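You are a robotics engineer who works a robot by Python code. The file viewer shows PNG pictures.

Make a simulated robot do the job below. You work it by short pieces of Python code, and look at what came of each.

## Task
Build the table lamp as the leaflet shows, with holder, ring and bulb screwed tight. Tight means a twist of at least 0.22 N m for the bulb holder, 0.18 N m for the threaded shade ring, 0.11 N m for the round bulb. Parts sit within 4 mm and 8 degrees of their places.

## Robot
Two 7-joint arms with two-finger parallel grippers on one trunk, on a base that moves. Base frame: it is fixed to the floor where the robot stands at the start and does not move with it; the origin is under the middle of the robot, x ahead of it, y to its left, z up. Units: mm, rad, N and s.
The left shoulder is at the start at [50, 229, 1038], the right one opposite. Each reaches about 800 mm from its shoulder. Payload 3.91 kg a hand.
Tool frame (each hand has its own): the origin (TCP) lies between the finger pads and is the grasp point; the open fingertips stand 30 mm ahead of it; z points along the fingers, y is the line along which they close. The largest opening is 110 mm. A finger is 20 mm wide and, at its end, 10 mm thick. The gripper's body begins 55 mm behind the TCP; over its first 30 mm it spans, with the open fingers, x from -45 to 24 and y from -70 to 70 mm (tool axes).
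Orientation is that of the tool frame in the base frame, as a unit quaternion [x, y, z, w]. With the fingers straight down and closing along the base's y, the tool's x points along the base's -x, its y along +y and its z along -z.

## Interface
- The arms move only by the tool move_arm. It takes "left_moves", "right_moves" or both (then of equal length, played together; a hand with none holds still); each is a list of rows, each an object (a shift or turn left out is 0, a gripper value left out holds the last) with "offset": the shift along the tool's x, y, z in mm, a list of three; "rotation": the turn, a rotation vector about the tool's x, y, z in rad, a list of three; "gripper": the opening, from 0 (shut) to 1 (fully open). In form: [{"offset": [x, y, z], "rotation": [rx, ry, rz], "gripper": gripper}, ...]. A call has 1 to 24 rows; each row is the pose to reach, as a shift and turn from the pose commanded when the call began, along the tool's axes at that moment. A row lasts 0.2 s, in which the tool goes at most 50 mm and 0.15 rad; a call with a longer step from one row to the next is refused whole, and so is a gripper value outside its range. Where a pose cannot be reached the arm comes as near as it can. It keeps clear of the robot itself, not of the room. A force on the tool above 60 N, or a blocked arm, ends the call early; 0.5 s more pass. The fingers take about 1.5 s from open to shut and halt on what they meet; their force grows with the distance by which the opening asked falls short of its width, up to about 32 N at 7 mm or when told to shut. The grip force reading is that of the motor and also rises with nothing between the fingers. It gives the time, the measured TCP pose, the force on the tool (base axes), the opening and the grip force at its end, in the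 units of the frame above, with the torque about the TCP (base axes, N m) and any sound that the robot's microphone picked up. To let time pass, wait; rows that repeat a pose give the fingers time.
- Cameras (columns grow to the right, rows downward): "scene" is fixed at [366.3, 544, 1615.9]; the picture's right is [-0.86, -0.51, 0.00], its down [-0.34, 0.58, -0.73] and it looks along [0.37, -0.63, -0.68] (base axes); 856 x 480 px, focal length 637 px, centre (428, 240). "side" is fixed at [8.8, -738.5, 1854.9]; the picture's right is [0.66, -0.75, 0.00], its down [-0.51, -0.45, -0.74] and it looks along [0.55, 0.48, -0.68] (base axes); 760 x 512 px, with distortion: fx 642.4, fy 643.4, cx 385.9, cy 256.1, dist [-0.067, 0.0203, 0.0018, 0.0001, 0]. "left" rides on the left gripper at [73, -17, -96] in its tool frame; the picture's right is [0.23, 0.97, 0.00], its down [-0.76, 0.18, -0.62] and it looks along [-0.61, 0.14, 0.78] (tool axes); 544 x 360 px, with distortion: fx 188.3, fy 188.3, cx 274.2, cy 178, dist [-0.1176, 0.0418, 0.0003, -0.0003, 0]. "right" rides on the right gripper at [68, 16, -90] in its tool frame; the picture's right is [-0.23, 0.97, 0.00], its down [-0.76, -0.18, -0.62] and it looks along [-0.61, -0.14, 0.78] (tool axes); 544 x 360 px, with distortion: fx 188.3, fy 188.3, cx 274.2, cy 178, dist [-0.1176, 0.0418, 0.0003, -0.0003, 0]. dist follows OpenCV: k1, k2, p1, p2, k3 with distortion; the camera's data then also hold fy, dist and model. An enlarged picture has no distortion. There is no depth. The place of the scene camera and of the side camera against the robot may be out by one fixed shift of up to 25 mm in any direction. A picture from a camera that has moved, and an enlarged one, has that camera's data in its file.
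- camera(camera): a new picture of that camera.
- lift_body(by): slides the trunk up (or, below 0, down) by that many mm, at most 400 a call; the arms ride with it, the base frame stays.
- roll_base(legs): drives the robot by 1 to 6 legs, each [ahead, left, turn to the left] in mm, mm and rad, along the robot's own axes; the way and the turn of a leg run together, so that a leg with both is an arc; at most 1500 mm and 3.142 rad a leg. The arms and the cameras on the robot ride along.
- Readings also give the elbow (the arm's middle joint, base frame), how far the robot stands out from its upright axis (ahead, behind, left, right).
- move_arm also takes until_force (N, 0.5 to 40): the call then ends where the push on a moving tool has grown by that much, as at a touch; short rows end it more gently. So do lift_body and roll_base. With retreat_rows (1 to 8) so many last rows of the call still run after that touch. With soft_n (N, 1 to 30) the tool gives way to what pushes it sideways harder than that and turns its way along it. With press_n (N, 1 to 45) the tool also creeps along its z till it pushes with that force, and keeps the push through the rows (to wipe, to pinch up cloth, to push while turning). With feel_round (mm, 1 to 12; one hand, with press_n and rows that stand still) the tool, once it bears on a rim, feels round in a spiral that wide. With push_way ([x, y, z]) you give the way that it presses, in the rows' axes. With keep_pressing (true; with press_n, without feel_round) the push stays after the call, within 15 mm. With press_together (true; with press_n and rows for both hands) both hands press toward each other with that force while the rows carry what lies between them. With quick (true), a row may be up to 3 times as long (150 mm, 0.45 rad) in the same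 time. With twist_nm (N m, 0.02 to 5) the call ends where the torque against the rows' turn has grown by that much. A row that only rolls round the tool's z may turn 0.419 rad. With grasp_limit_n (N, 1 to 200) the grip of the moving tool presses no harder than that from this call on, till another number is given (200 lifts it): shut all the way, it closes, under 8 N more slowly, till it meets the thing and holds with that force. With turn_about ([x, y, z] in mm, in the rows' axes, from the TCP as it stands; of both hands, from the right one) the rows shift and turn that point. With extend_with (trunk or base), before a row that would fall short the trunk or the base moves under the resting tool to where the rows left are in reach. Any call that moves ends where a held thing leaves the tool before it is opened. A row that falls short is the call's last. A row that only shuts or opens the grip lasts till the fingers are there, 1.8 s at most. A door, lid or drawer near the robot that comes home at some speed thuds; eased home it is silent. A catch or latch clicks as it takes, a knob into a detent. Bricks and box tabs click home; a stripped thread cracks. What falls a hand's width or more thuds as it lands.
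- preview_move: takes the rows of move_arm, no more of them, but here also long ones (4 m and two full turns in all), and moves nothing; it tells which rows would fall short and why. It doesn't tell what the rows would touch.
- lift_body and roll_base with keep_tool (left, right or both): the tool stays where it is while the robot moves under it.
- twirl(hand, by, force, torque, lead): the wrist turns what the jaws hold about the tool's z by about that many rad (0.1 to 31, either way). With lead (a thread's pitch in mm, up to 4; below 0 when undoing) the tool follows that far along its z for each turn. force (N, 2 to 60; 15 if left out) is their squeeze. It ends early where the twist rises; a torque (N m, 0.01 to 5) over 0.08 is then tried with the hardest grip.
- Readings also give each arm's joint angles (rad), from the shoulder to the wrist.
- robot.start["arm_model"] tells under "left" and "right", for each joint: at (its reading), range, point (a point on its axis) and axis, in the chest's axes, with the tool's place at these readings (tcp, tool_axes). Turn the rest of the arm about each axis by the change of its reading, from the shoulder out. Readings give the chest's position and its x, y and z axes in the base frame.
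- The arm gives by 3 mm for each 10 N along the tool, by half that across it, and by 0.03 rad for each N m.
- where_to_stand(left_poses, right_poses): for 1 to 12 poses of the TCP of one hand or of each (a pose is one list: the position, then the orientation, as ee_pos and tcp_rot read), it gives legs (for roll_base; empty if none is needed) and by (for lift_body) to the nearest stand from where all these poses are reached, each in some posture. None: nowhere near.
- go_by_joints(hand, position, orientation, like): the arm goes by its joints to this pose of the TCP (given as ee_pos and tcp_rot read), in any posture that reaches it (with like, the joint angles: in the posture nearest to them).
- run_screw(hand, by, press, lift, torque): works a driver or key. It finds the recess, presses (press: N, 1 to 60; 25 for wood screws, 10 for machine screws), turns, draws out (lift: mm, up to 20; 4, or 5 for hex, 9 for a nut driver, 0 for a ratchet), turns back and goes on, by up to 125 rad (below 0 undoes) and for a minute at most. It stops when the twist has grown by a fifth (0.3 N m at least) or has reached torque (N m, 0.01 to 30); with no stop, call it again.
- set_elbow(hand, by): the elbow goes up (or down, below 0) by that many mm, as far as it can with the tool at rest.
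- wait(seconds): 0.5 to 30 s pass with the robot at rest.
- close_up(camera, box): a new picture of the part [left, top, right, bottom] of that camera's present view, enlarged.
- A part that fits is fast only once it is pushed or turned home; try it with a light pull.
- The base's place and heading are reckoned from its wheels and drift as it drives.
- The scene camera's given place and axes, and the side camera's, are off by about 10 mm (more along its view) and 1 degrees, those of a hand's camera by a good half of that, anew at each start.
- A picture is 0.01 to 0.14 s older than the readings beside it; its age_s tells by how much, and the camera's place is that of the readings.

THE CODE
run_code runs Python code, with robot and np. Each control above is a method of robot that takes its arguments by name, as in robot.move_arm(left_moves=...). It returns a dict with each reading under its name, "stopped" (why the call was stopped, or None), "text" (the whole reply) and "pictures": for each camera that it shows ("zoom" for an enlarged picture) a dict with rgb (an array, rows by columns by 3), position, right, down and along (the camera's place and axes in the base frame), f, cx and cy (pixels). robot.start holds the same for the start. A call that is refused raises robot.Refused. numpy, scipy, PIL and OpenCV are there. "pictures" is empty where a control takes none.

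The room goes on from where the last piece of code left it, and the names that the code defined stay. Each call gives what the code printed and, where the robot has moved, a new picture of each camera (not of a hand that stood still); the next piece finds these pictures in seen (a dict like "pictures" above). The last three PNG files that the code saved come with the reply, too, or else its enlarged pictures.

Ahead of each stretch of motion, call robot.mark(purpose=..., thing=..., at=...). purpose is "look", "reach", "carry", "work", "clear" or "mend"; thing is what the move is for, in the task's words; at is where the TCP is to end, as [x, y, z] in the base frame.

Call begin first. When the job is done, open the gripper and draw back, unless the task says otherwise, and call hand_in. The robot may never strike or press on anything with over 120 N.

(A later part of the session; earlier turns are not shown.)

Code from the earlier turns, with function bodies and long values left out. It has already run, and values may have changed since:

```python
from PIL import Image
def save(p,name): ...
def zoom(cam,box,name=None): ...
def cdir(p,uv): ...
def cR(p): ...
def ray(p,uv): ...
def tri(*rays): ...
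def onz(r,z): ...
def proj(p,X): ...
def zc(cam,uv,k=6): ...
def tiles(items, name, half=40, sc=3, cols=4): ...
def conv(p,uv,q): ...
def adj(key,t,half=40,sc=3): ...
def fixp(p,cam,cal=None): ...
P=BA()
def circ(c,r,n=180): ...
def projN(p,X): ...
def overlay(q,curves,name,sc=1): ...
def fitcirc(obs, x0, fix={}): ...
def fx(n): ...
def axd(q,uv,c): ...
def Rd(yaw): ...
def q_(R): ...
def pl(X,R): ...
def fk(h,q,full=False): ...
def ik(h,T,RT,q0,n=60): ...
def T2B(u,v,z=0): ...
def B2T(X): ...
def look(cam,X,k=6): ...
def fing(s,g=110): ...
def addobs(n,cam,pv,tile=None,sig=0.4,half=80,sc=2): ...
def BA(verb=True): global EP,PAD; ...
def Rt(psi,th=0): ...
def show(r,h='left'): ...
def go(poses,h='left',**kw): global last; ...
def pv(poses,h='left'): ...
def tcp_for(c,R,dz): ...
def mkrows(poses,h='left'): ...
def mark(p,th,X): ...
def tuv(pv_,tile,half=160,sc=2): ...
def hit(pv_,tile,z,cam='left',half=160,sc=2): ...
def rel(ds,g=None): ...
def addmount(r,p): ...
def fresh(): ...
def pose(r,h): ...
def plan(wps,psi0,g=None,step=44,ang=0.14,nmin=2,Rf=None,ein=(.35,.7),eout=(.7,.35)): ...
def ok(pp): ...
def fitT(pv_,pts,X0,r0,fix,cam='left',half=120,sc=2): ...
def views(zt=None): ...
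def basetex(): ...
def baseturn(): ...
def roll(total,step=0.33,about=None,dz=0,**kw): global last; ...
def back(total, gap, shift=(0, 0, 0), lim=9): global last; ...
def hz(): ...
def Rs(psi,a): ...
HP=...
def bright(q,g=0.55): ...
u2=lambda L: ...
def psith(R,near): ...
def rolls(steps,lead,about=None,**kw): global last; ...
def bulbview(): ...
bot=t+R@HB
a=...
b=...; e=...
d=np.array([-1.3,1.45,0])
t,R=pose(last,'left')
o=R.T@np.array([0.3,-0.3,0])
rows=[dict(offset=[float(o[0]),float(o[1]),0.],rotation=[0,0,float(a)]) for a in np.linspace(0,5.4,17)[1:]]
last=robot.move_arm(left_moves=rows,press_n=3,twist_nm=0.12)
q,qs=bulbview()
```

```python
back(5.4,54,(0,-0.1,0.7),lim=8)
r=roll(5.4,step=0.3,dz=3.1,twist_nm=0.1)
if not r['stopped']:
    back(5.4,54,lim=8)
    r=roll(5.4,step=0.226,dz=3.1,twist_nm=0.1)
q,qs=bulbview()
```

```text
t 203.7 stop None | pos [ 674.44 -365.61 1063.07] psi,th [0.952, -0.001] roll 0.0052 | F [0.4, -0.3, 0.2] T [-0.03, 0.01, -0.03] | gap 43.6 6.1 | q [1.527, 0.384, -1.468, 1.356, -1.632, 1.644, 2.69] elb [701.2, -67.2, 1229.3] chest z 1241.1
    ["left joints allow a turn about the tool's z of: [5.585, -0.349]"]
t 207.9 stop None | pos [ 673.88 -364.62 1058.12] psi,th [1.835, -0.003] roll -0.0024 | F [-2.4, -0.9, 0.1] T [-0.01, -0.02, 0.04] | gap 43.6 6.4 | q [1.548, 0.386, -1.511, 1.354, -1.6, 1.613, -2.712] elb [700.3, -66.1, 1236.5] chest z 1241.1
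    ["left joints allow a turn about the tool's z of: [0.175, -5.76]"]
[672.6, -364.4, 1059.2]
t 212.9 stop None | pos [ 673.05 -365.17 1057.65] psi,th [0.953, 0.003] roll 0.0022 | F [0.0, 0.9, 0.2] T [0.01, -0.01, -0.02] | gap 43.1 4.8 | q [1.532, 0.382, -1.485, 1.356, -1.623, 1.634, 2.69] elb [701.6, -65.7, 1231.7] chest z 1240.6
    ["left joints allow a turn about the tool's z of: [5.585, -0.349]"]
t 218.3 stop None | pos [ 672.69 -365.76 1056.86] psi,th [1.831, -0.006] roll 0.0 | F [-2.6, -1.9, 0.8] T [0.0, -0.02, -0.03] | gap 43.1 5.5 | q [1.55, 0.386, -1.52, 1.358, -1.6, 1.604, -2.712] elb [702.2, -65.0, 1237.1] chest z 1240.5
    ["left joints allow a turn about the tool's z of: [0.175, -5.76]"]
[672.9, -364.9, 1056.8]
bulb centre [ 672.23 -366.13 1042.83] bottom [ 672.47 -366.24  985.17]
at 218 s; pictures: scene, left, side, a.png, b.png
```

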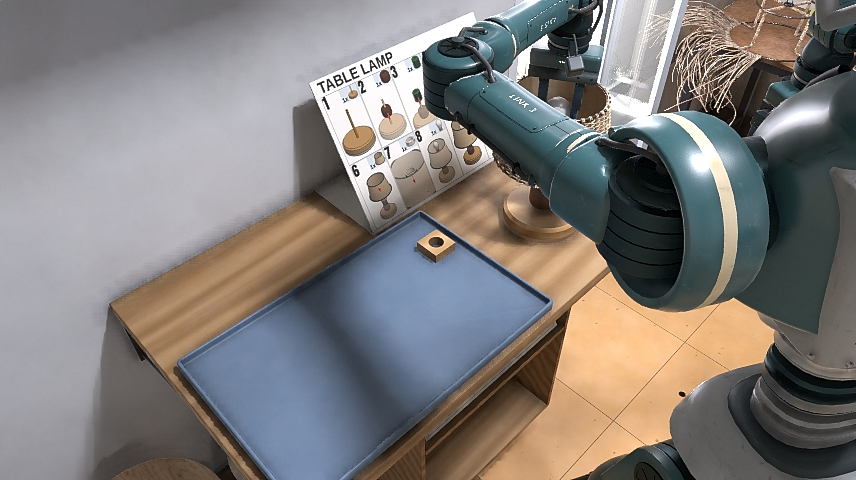

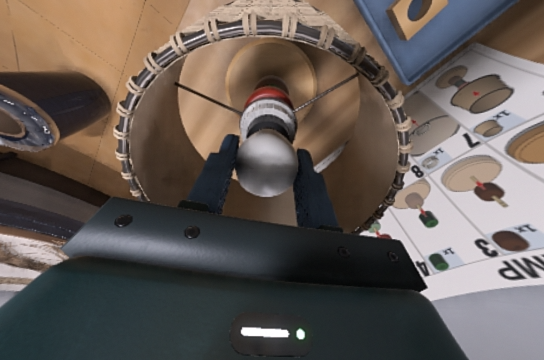

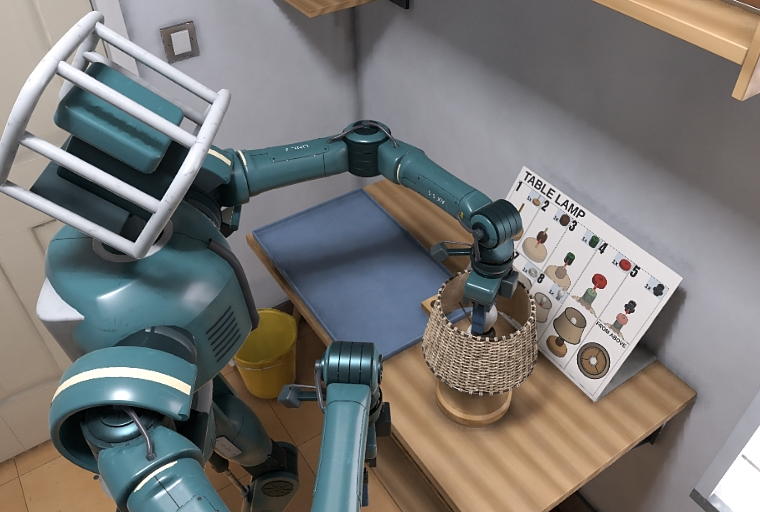

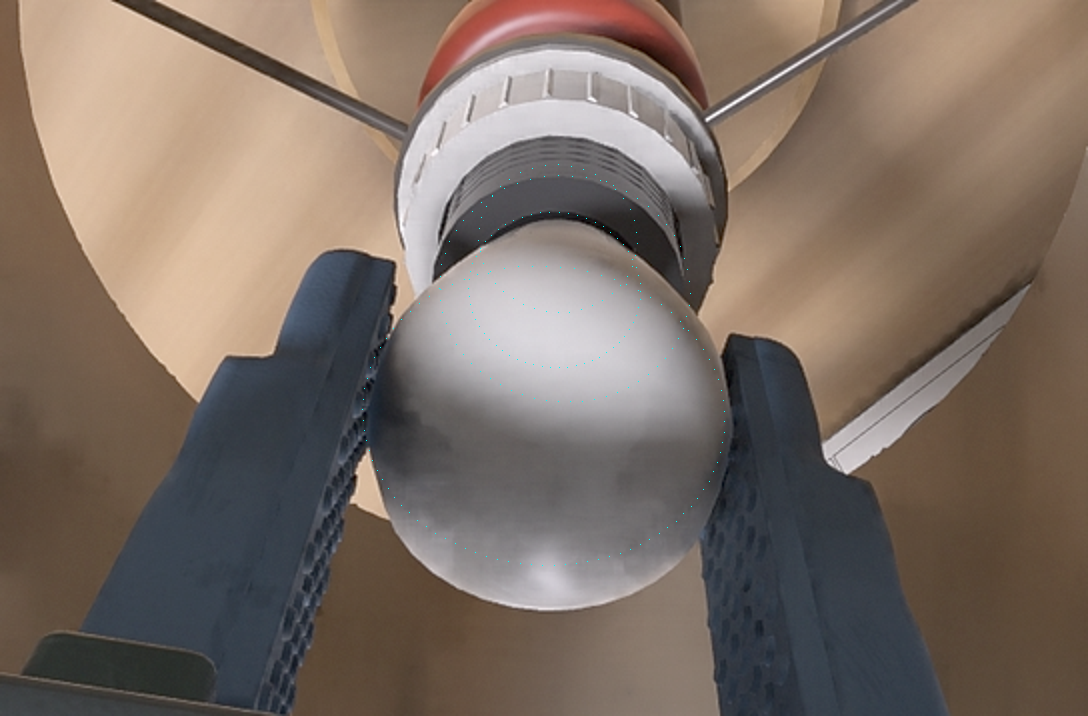

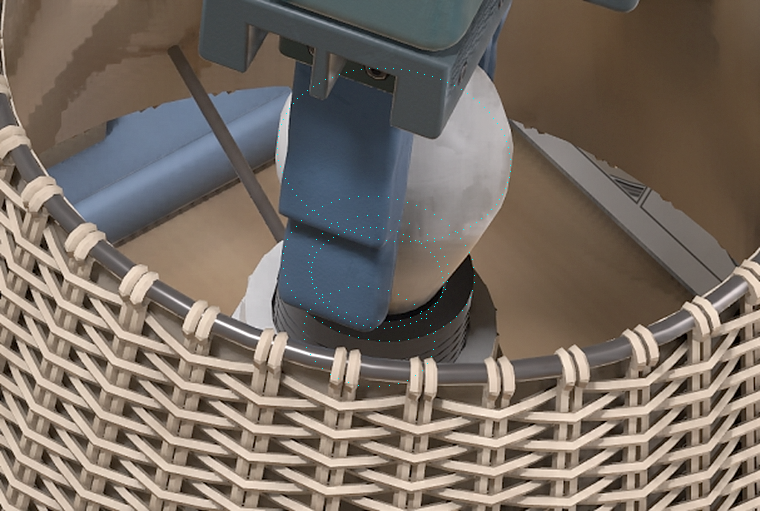

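```python
back(4.0,54,(-0.25,-0.1,0),lim=8)
r=rolls([.14]*24,2.6,twist_nm=0.1)
q,qs=bulbview()
```

```text
t 222.4 stop None | pos [ 673.53 -366.09 1056.81] psi,th [-0.45, 0.003] roll 0.0046 | F [-1.2, -3.0, 0.0] T [-0.09, 0.03, 0.04] | gap 43.6 7.8 | q [1.534, 0.386, -1.503, 1.358, -1.618, 1.613, 1.29] elb [700.8, -66.3, 1231.9] chest z 1243.3
    ["left joints allow a turn about the tool's z of: [4.189, -1.745]"]
t 226.7 stop stopped in row 19 (left hand): the torque grew by the amount asked; the commanded pose is now the measured one | pos [ 673.58 -363.54 1053.92] psi,th [-2.915, -0.001] roll -0.0053 | F [-0.5, -0.7, 1.5] T [0.0, -0.02, -0.08] | gap 43.6 8.2 | q [1.541, 0.384, -1.518, 1.356, -1.609, 1.602, -1.176] elb [704.5, -65.2, 1235.8] chest z 1243.4
    ["left joints allow a turn about the tool's z of: [1.745, -4.189]", 'stopped in row 19 (left hand): the torque grew by the amount asked; the commanded pose is now the measured one']
[674.3, -364.9, 1053.8]
bulb centre [ 673.89 -364.1  1039.89] bottom [ 673.81 -364.22  982.23]
at 227 s; pictures: scene, left, side, a.png, b.png
```

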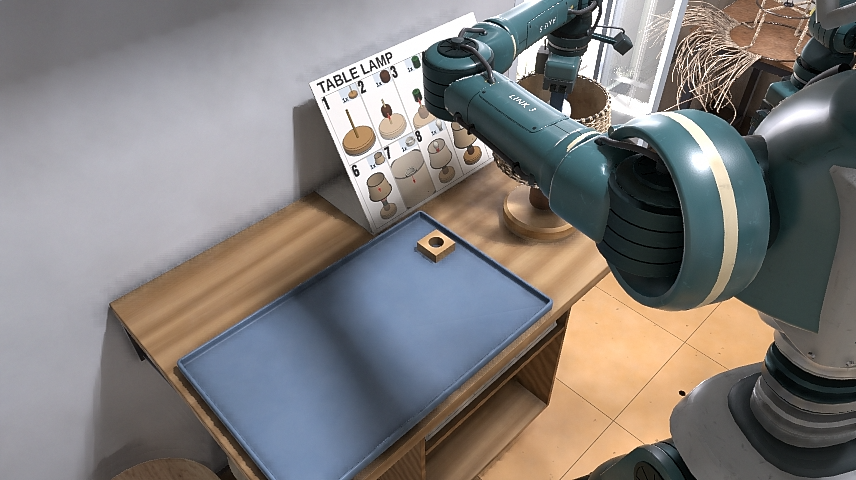

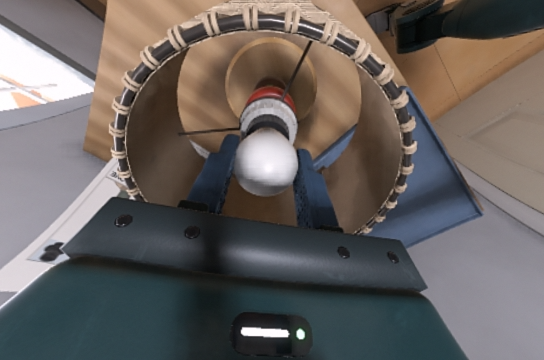

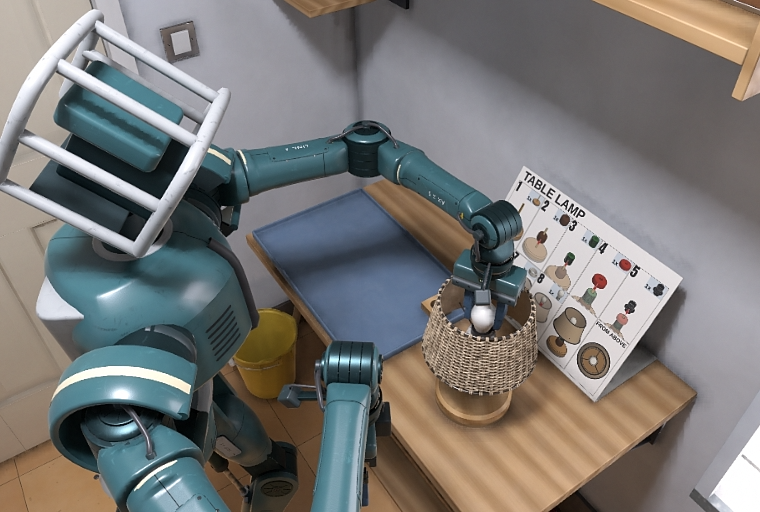

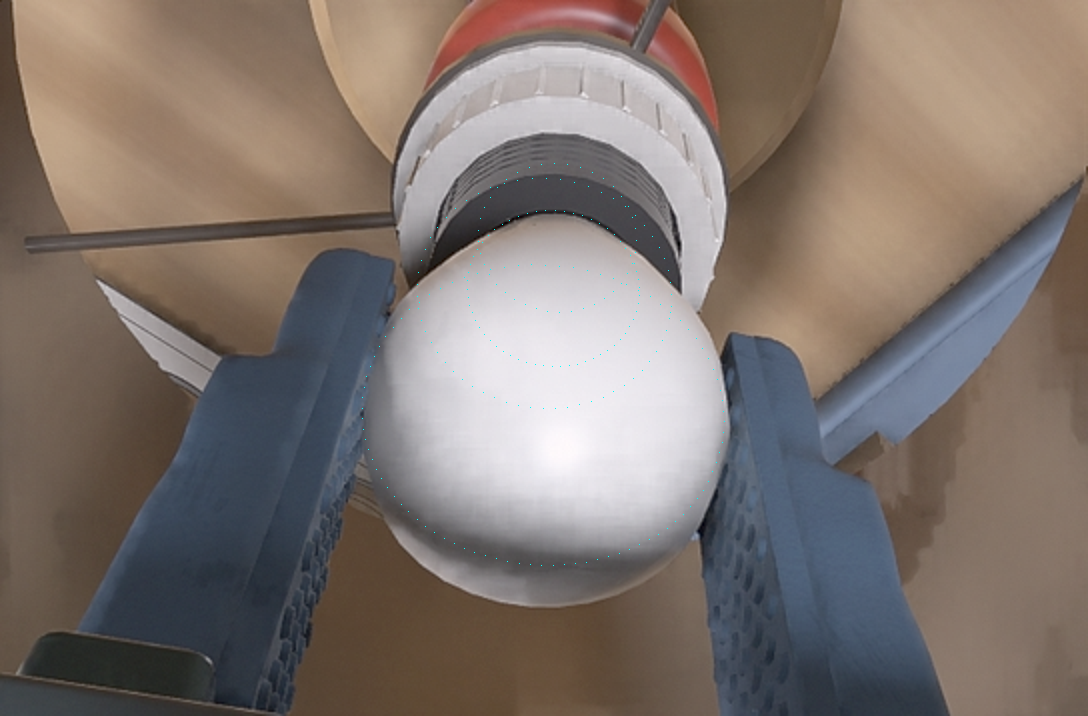

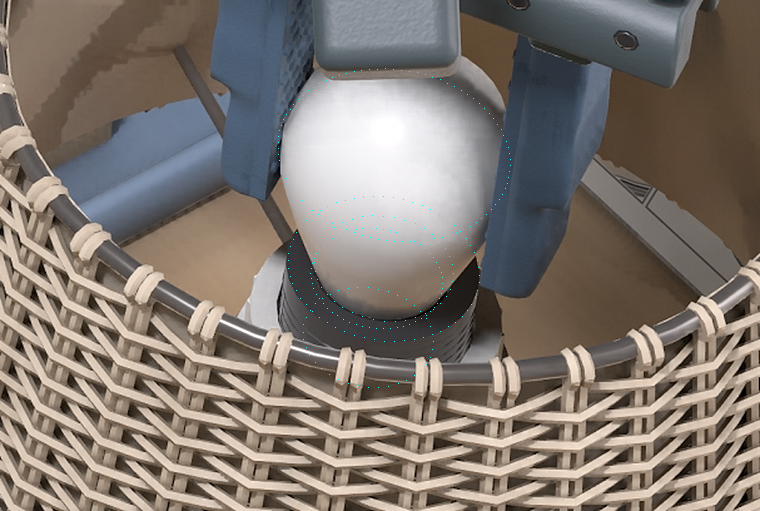

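```python
last=robot.move_arm(left_moves=[dict(gripper=0.,rotation=[0,0,0.007]),dict(rotation=[0,0,0.014]),dict(rotation=[0,0,0.021])],grasp_limit_n=18);show(last)
for i in range(3):
    T=last['left_wrist_torque'][2]
    if T>=0.19:break
    a=float(max(0.004,(0.23-T)/13))
    last=robot.move_arm(left_moves=[dict(rotation=[0,0,a/2]),dict(rotation=[0,0,a])]);show(last)
```

```text
t 227.5 stop None | pos [ 674.78 -363.99 1054.81] psi,th [-2.921, -0.002] roll -0.0049 | F [0.5, -3.2, 0.6] T [0.05, 0.03, 0.14] | gap 42.8 19.0 | q [1.541, 0.386, -1.518, 1.36, -1.609, 1.602, -1.182] elb [705.9, -63.0, 1233.1] chest z 1243.3
    ["left joints allow a turn about the tool's z of: [1.745, -4.189]"]
t 228.2 stop None | pos [ 673.33 -364.82 1055.05] psi,th [-2.937, -0.003] roll -0.004 | F [0.9, -2.2, 0.6] T [0.05, 0.0, 0.16] | gap 42.8 18.9 | q [1.541, 0.386, -1.518, 1.36, -1.609, 1.6, -1.197] elb [705.9, -63.0, 1233.1] chest z 1243.3
    ["left joints allow a turn about the tool's z of: [1.745, -4.189]"]
t 228.6 stop None | pos [ 673.35 -364.78 1055.05] psi,th [-2.938, -0.003] roll -0.004 | F [0.3, -2.7, -0.5] T [0.04, 0.02, 0.15] | gap 42.8 18.6 | q [1.541, 0.386, -1.518, 1.36, -1.609, 1.6, -1.197] elb [705.9, -63.0, 1233.1] chest z 1243.3
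    ["left joints allow a turn about the tool's z of: [1.745, -4.189]"]
t 229.3 stop None | pos [ 674.28 -364.22 1054.  ] psi,th [-2.944, -0.003] roll -0.0037 | F [1.3, -3.8, -0.3] T [0.03, 0.02, 0.11] | gap 42.8 18.5 | q [1.541, 0.386, -1.518, 1.36, -1.609, 1.6, -1.204] elb [705.9, -63.0, 1233.1] chest z 1243.3
    ["left joints allow a turn about the tool's z of: [1.745, -4.189]"]
at 229 s; pictures: scene, side
```

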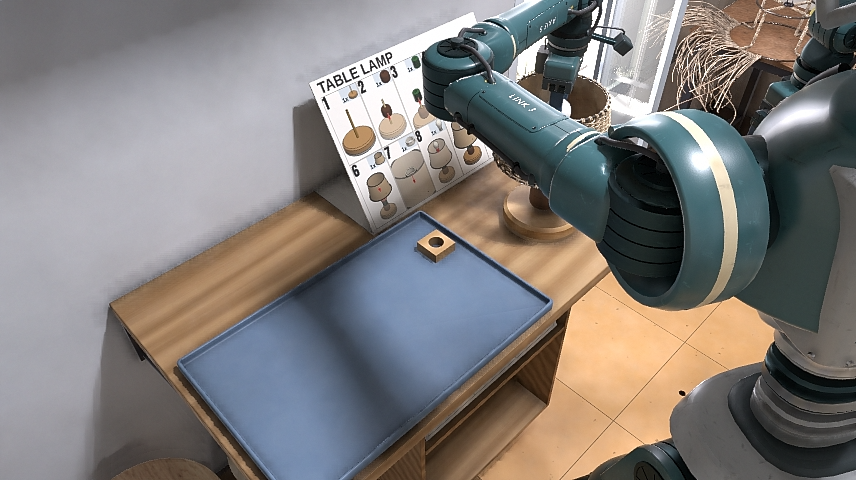

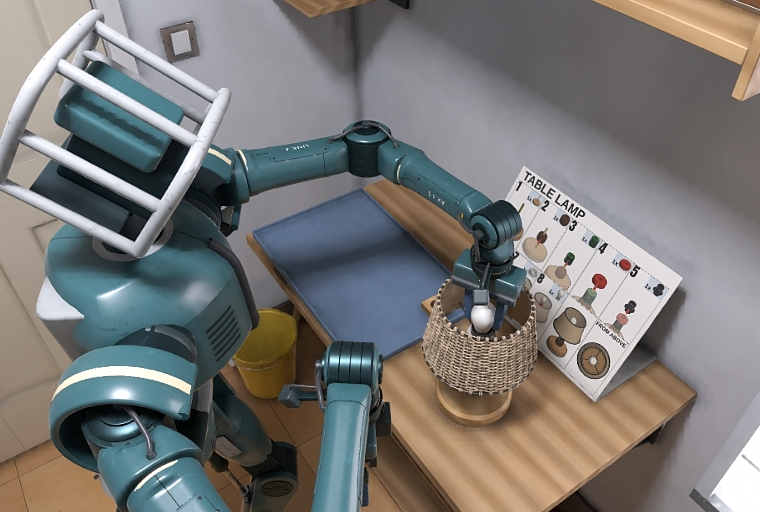

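```python
r=rolls([.025]*7,2.0,twist_nm=0.13)
```

```text
t 231.0 stop None | pos [ 674.5  -363.85 1054.15] psi,th [-3.12, -0.001] roll -0.0053 | F [1.7, -3.7, -0.1] T [0.01, 0.0, 0.2] | gap 42.8 18.3 | q [1.543, 0.386, -1.52, 1.358, -1.609, 1.6, -1.379] elb [705.9, -63.0, 1233.1] chest z 1243.3
    ["left joints allow a turn about the tool's z of: [1.571, -4.363]"]
[674.3, -364.9, 1053.7]
at 231 s; pictures: scene, left, side
```

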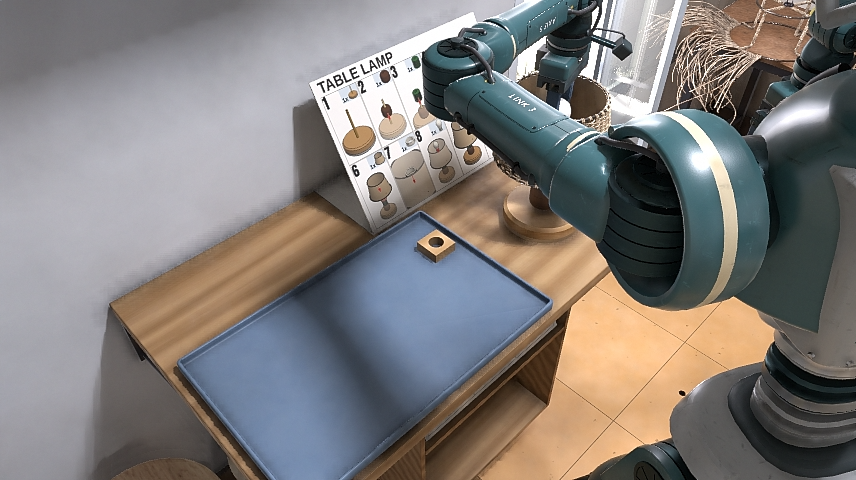

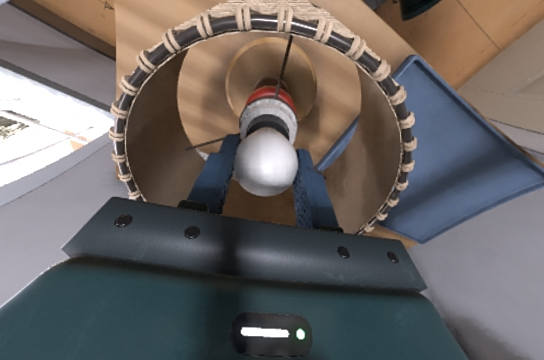

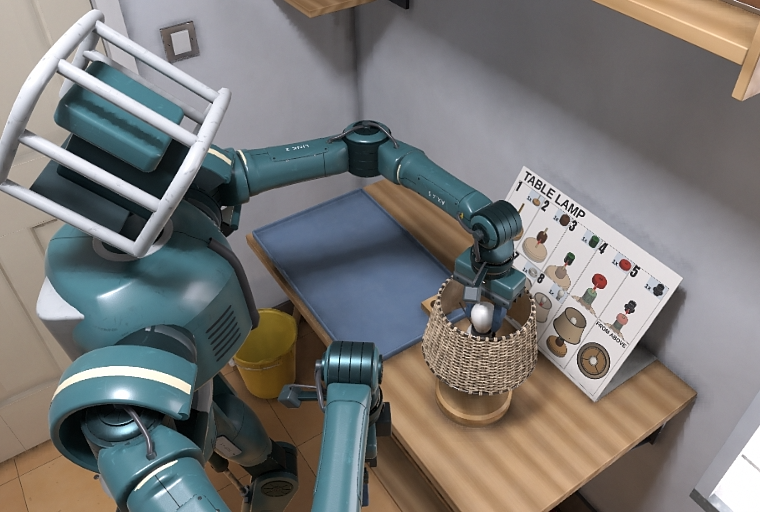

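```python
t,R=pose(last,'left');p0=-3.12;end=np.array([650.,-170,1150])
mark('clear','round bulb',end)
last=robot.move_arm(left_moves=[dict(gripper=60/110)]);show(last)
t,R=pose(last,'left')
pp=plan([(t+[0,0,72],p0,0),(t+[-6,55,95],p0+.12,0),(end,p0+.4,0)],p0,step=42)
pp=[(a,b,60 if i<3 else 110) for i,(a,b,c) in enumerate(pp)]
if ok(pp):
    r=go(pp)
    c=HP-[0,0,31.2];cs=[circ(c+[0,0,95],80.5,240),circ(c-[0,0,25.4],104,200),circ([*P['rodbase'][:2],827.7],75.2,120),circ([*HP[:2],1040],22.4,60)]
    overlay(fixp(look('side',c+[0,0,-10],2.6)[0],'side'),cs,'a.png')
    overlay(fixp(look('scene',c+[0,0,-20],2.3)[0],'scene'),cs,'b.png')
    Image.fromarray(look('right',c-[0,0,50],2.3)[0]['rgb']).rotate(180).resize((1088,716)).save('c.png');baseturn()
```

```text
t 231.5 stop None | pos [ 673.86 -363.41 1053.97] psi,th [-3.128, -0.003] roll -0.0039 | F [-0.7, 0.5, 0.3] T [-0.02, 0.05, 0.01] | gap 59.9 0.0 | q [1.543, 0.387, -1.52, 1.363, -1.607, 1.6, -1.388] elb [705.9, -63.0, 1233.1] chest z 1243.3
    ['left_mean force: [0.49, -0.83, -0.2]', 'right_mean force: [0.14, -0.07, -0.34]', "left joints allow a turn about the tool's z of: [1.571, -4.363]"]
9 every row is in reach
t 233.7 stop None | pos [ 649.52 -169.03 1149.74] psi,th [-2.719, -0.0] roll -0.0 | F [0.5, -0.5, -0.7] T [0.02, -0.02, 0.0] | gap 109.7 0.1 | q [1.679, 0.96, -1.356, 2.082, -1.365, 1.801, -0.799] elb [729.5, 107.8, 1268.7] chest z 1240.8
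    ["left joints allow a turn about the tool's z of: [2.094, -3.84]"]
base turned deg -2.0 0.28
at 234 s; pictures: scene, left, side, a.png, b.png, c.png
```

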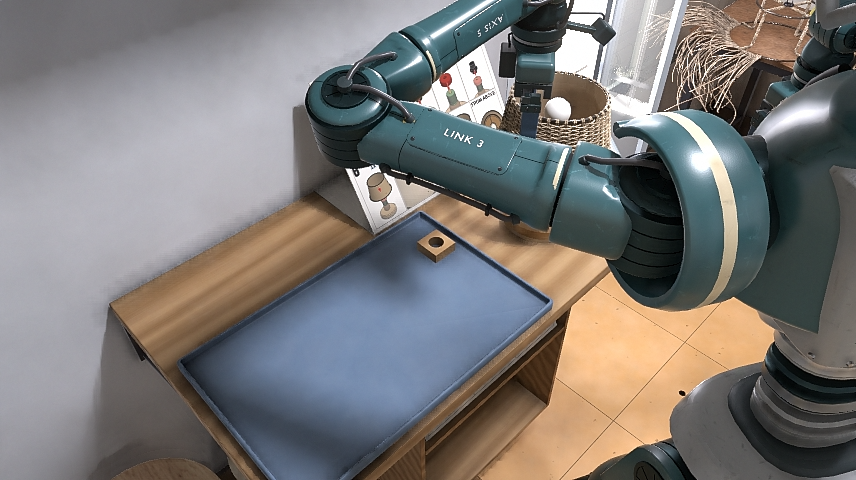

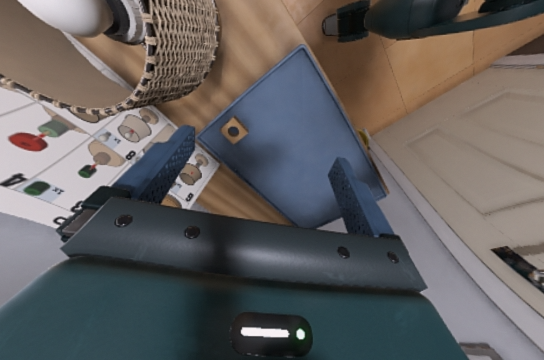

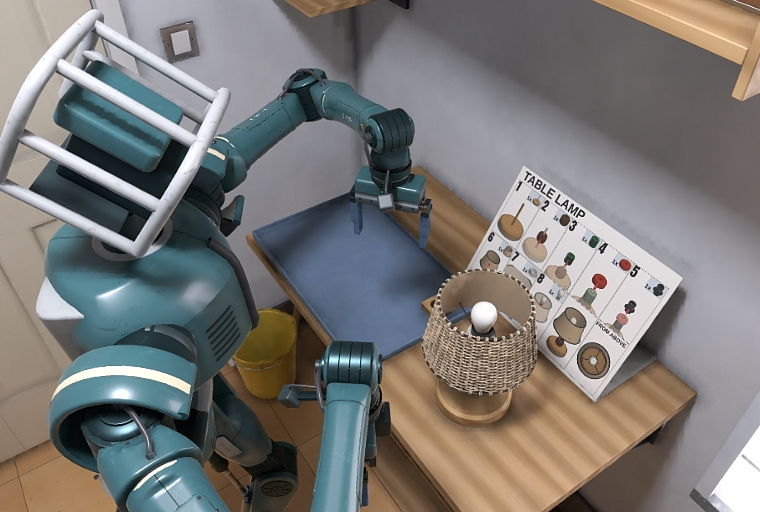

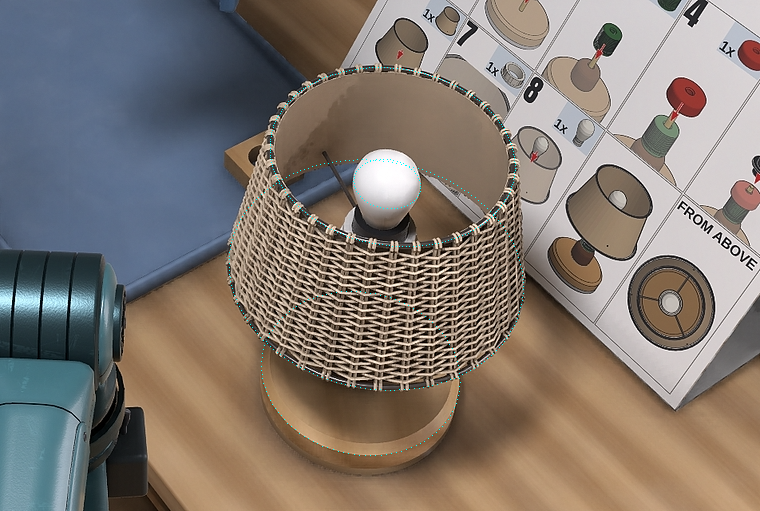

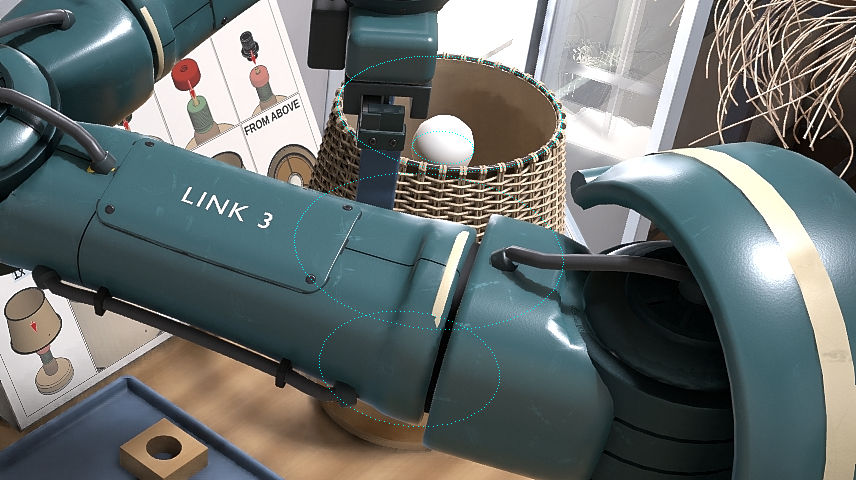

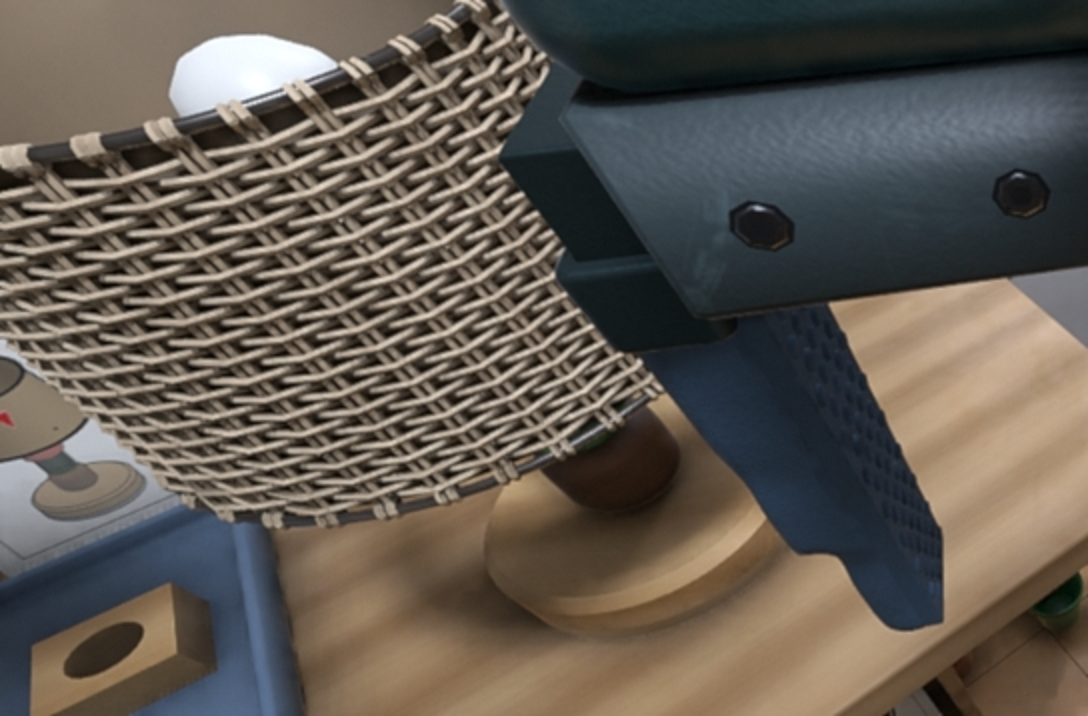

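Request:
hand_in()

```text
Handed in.
```

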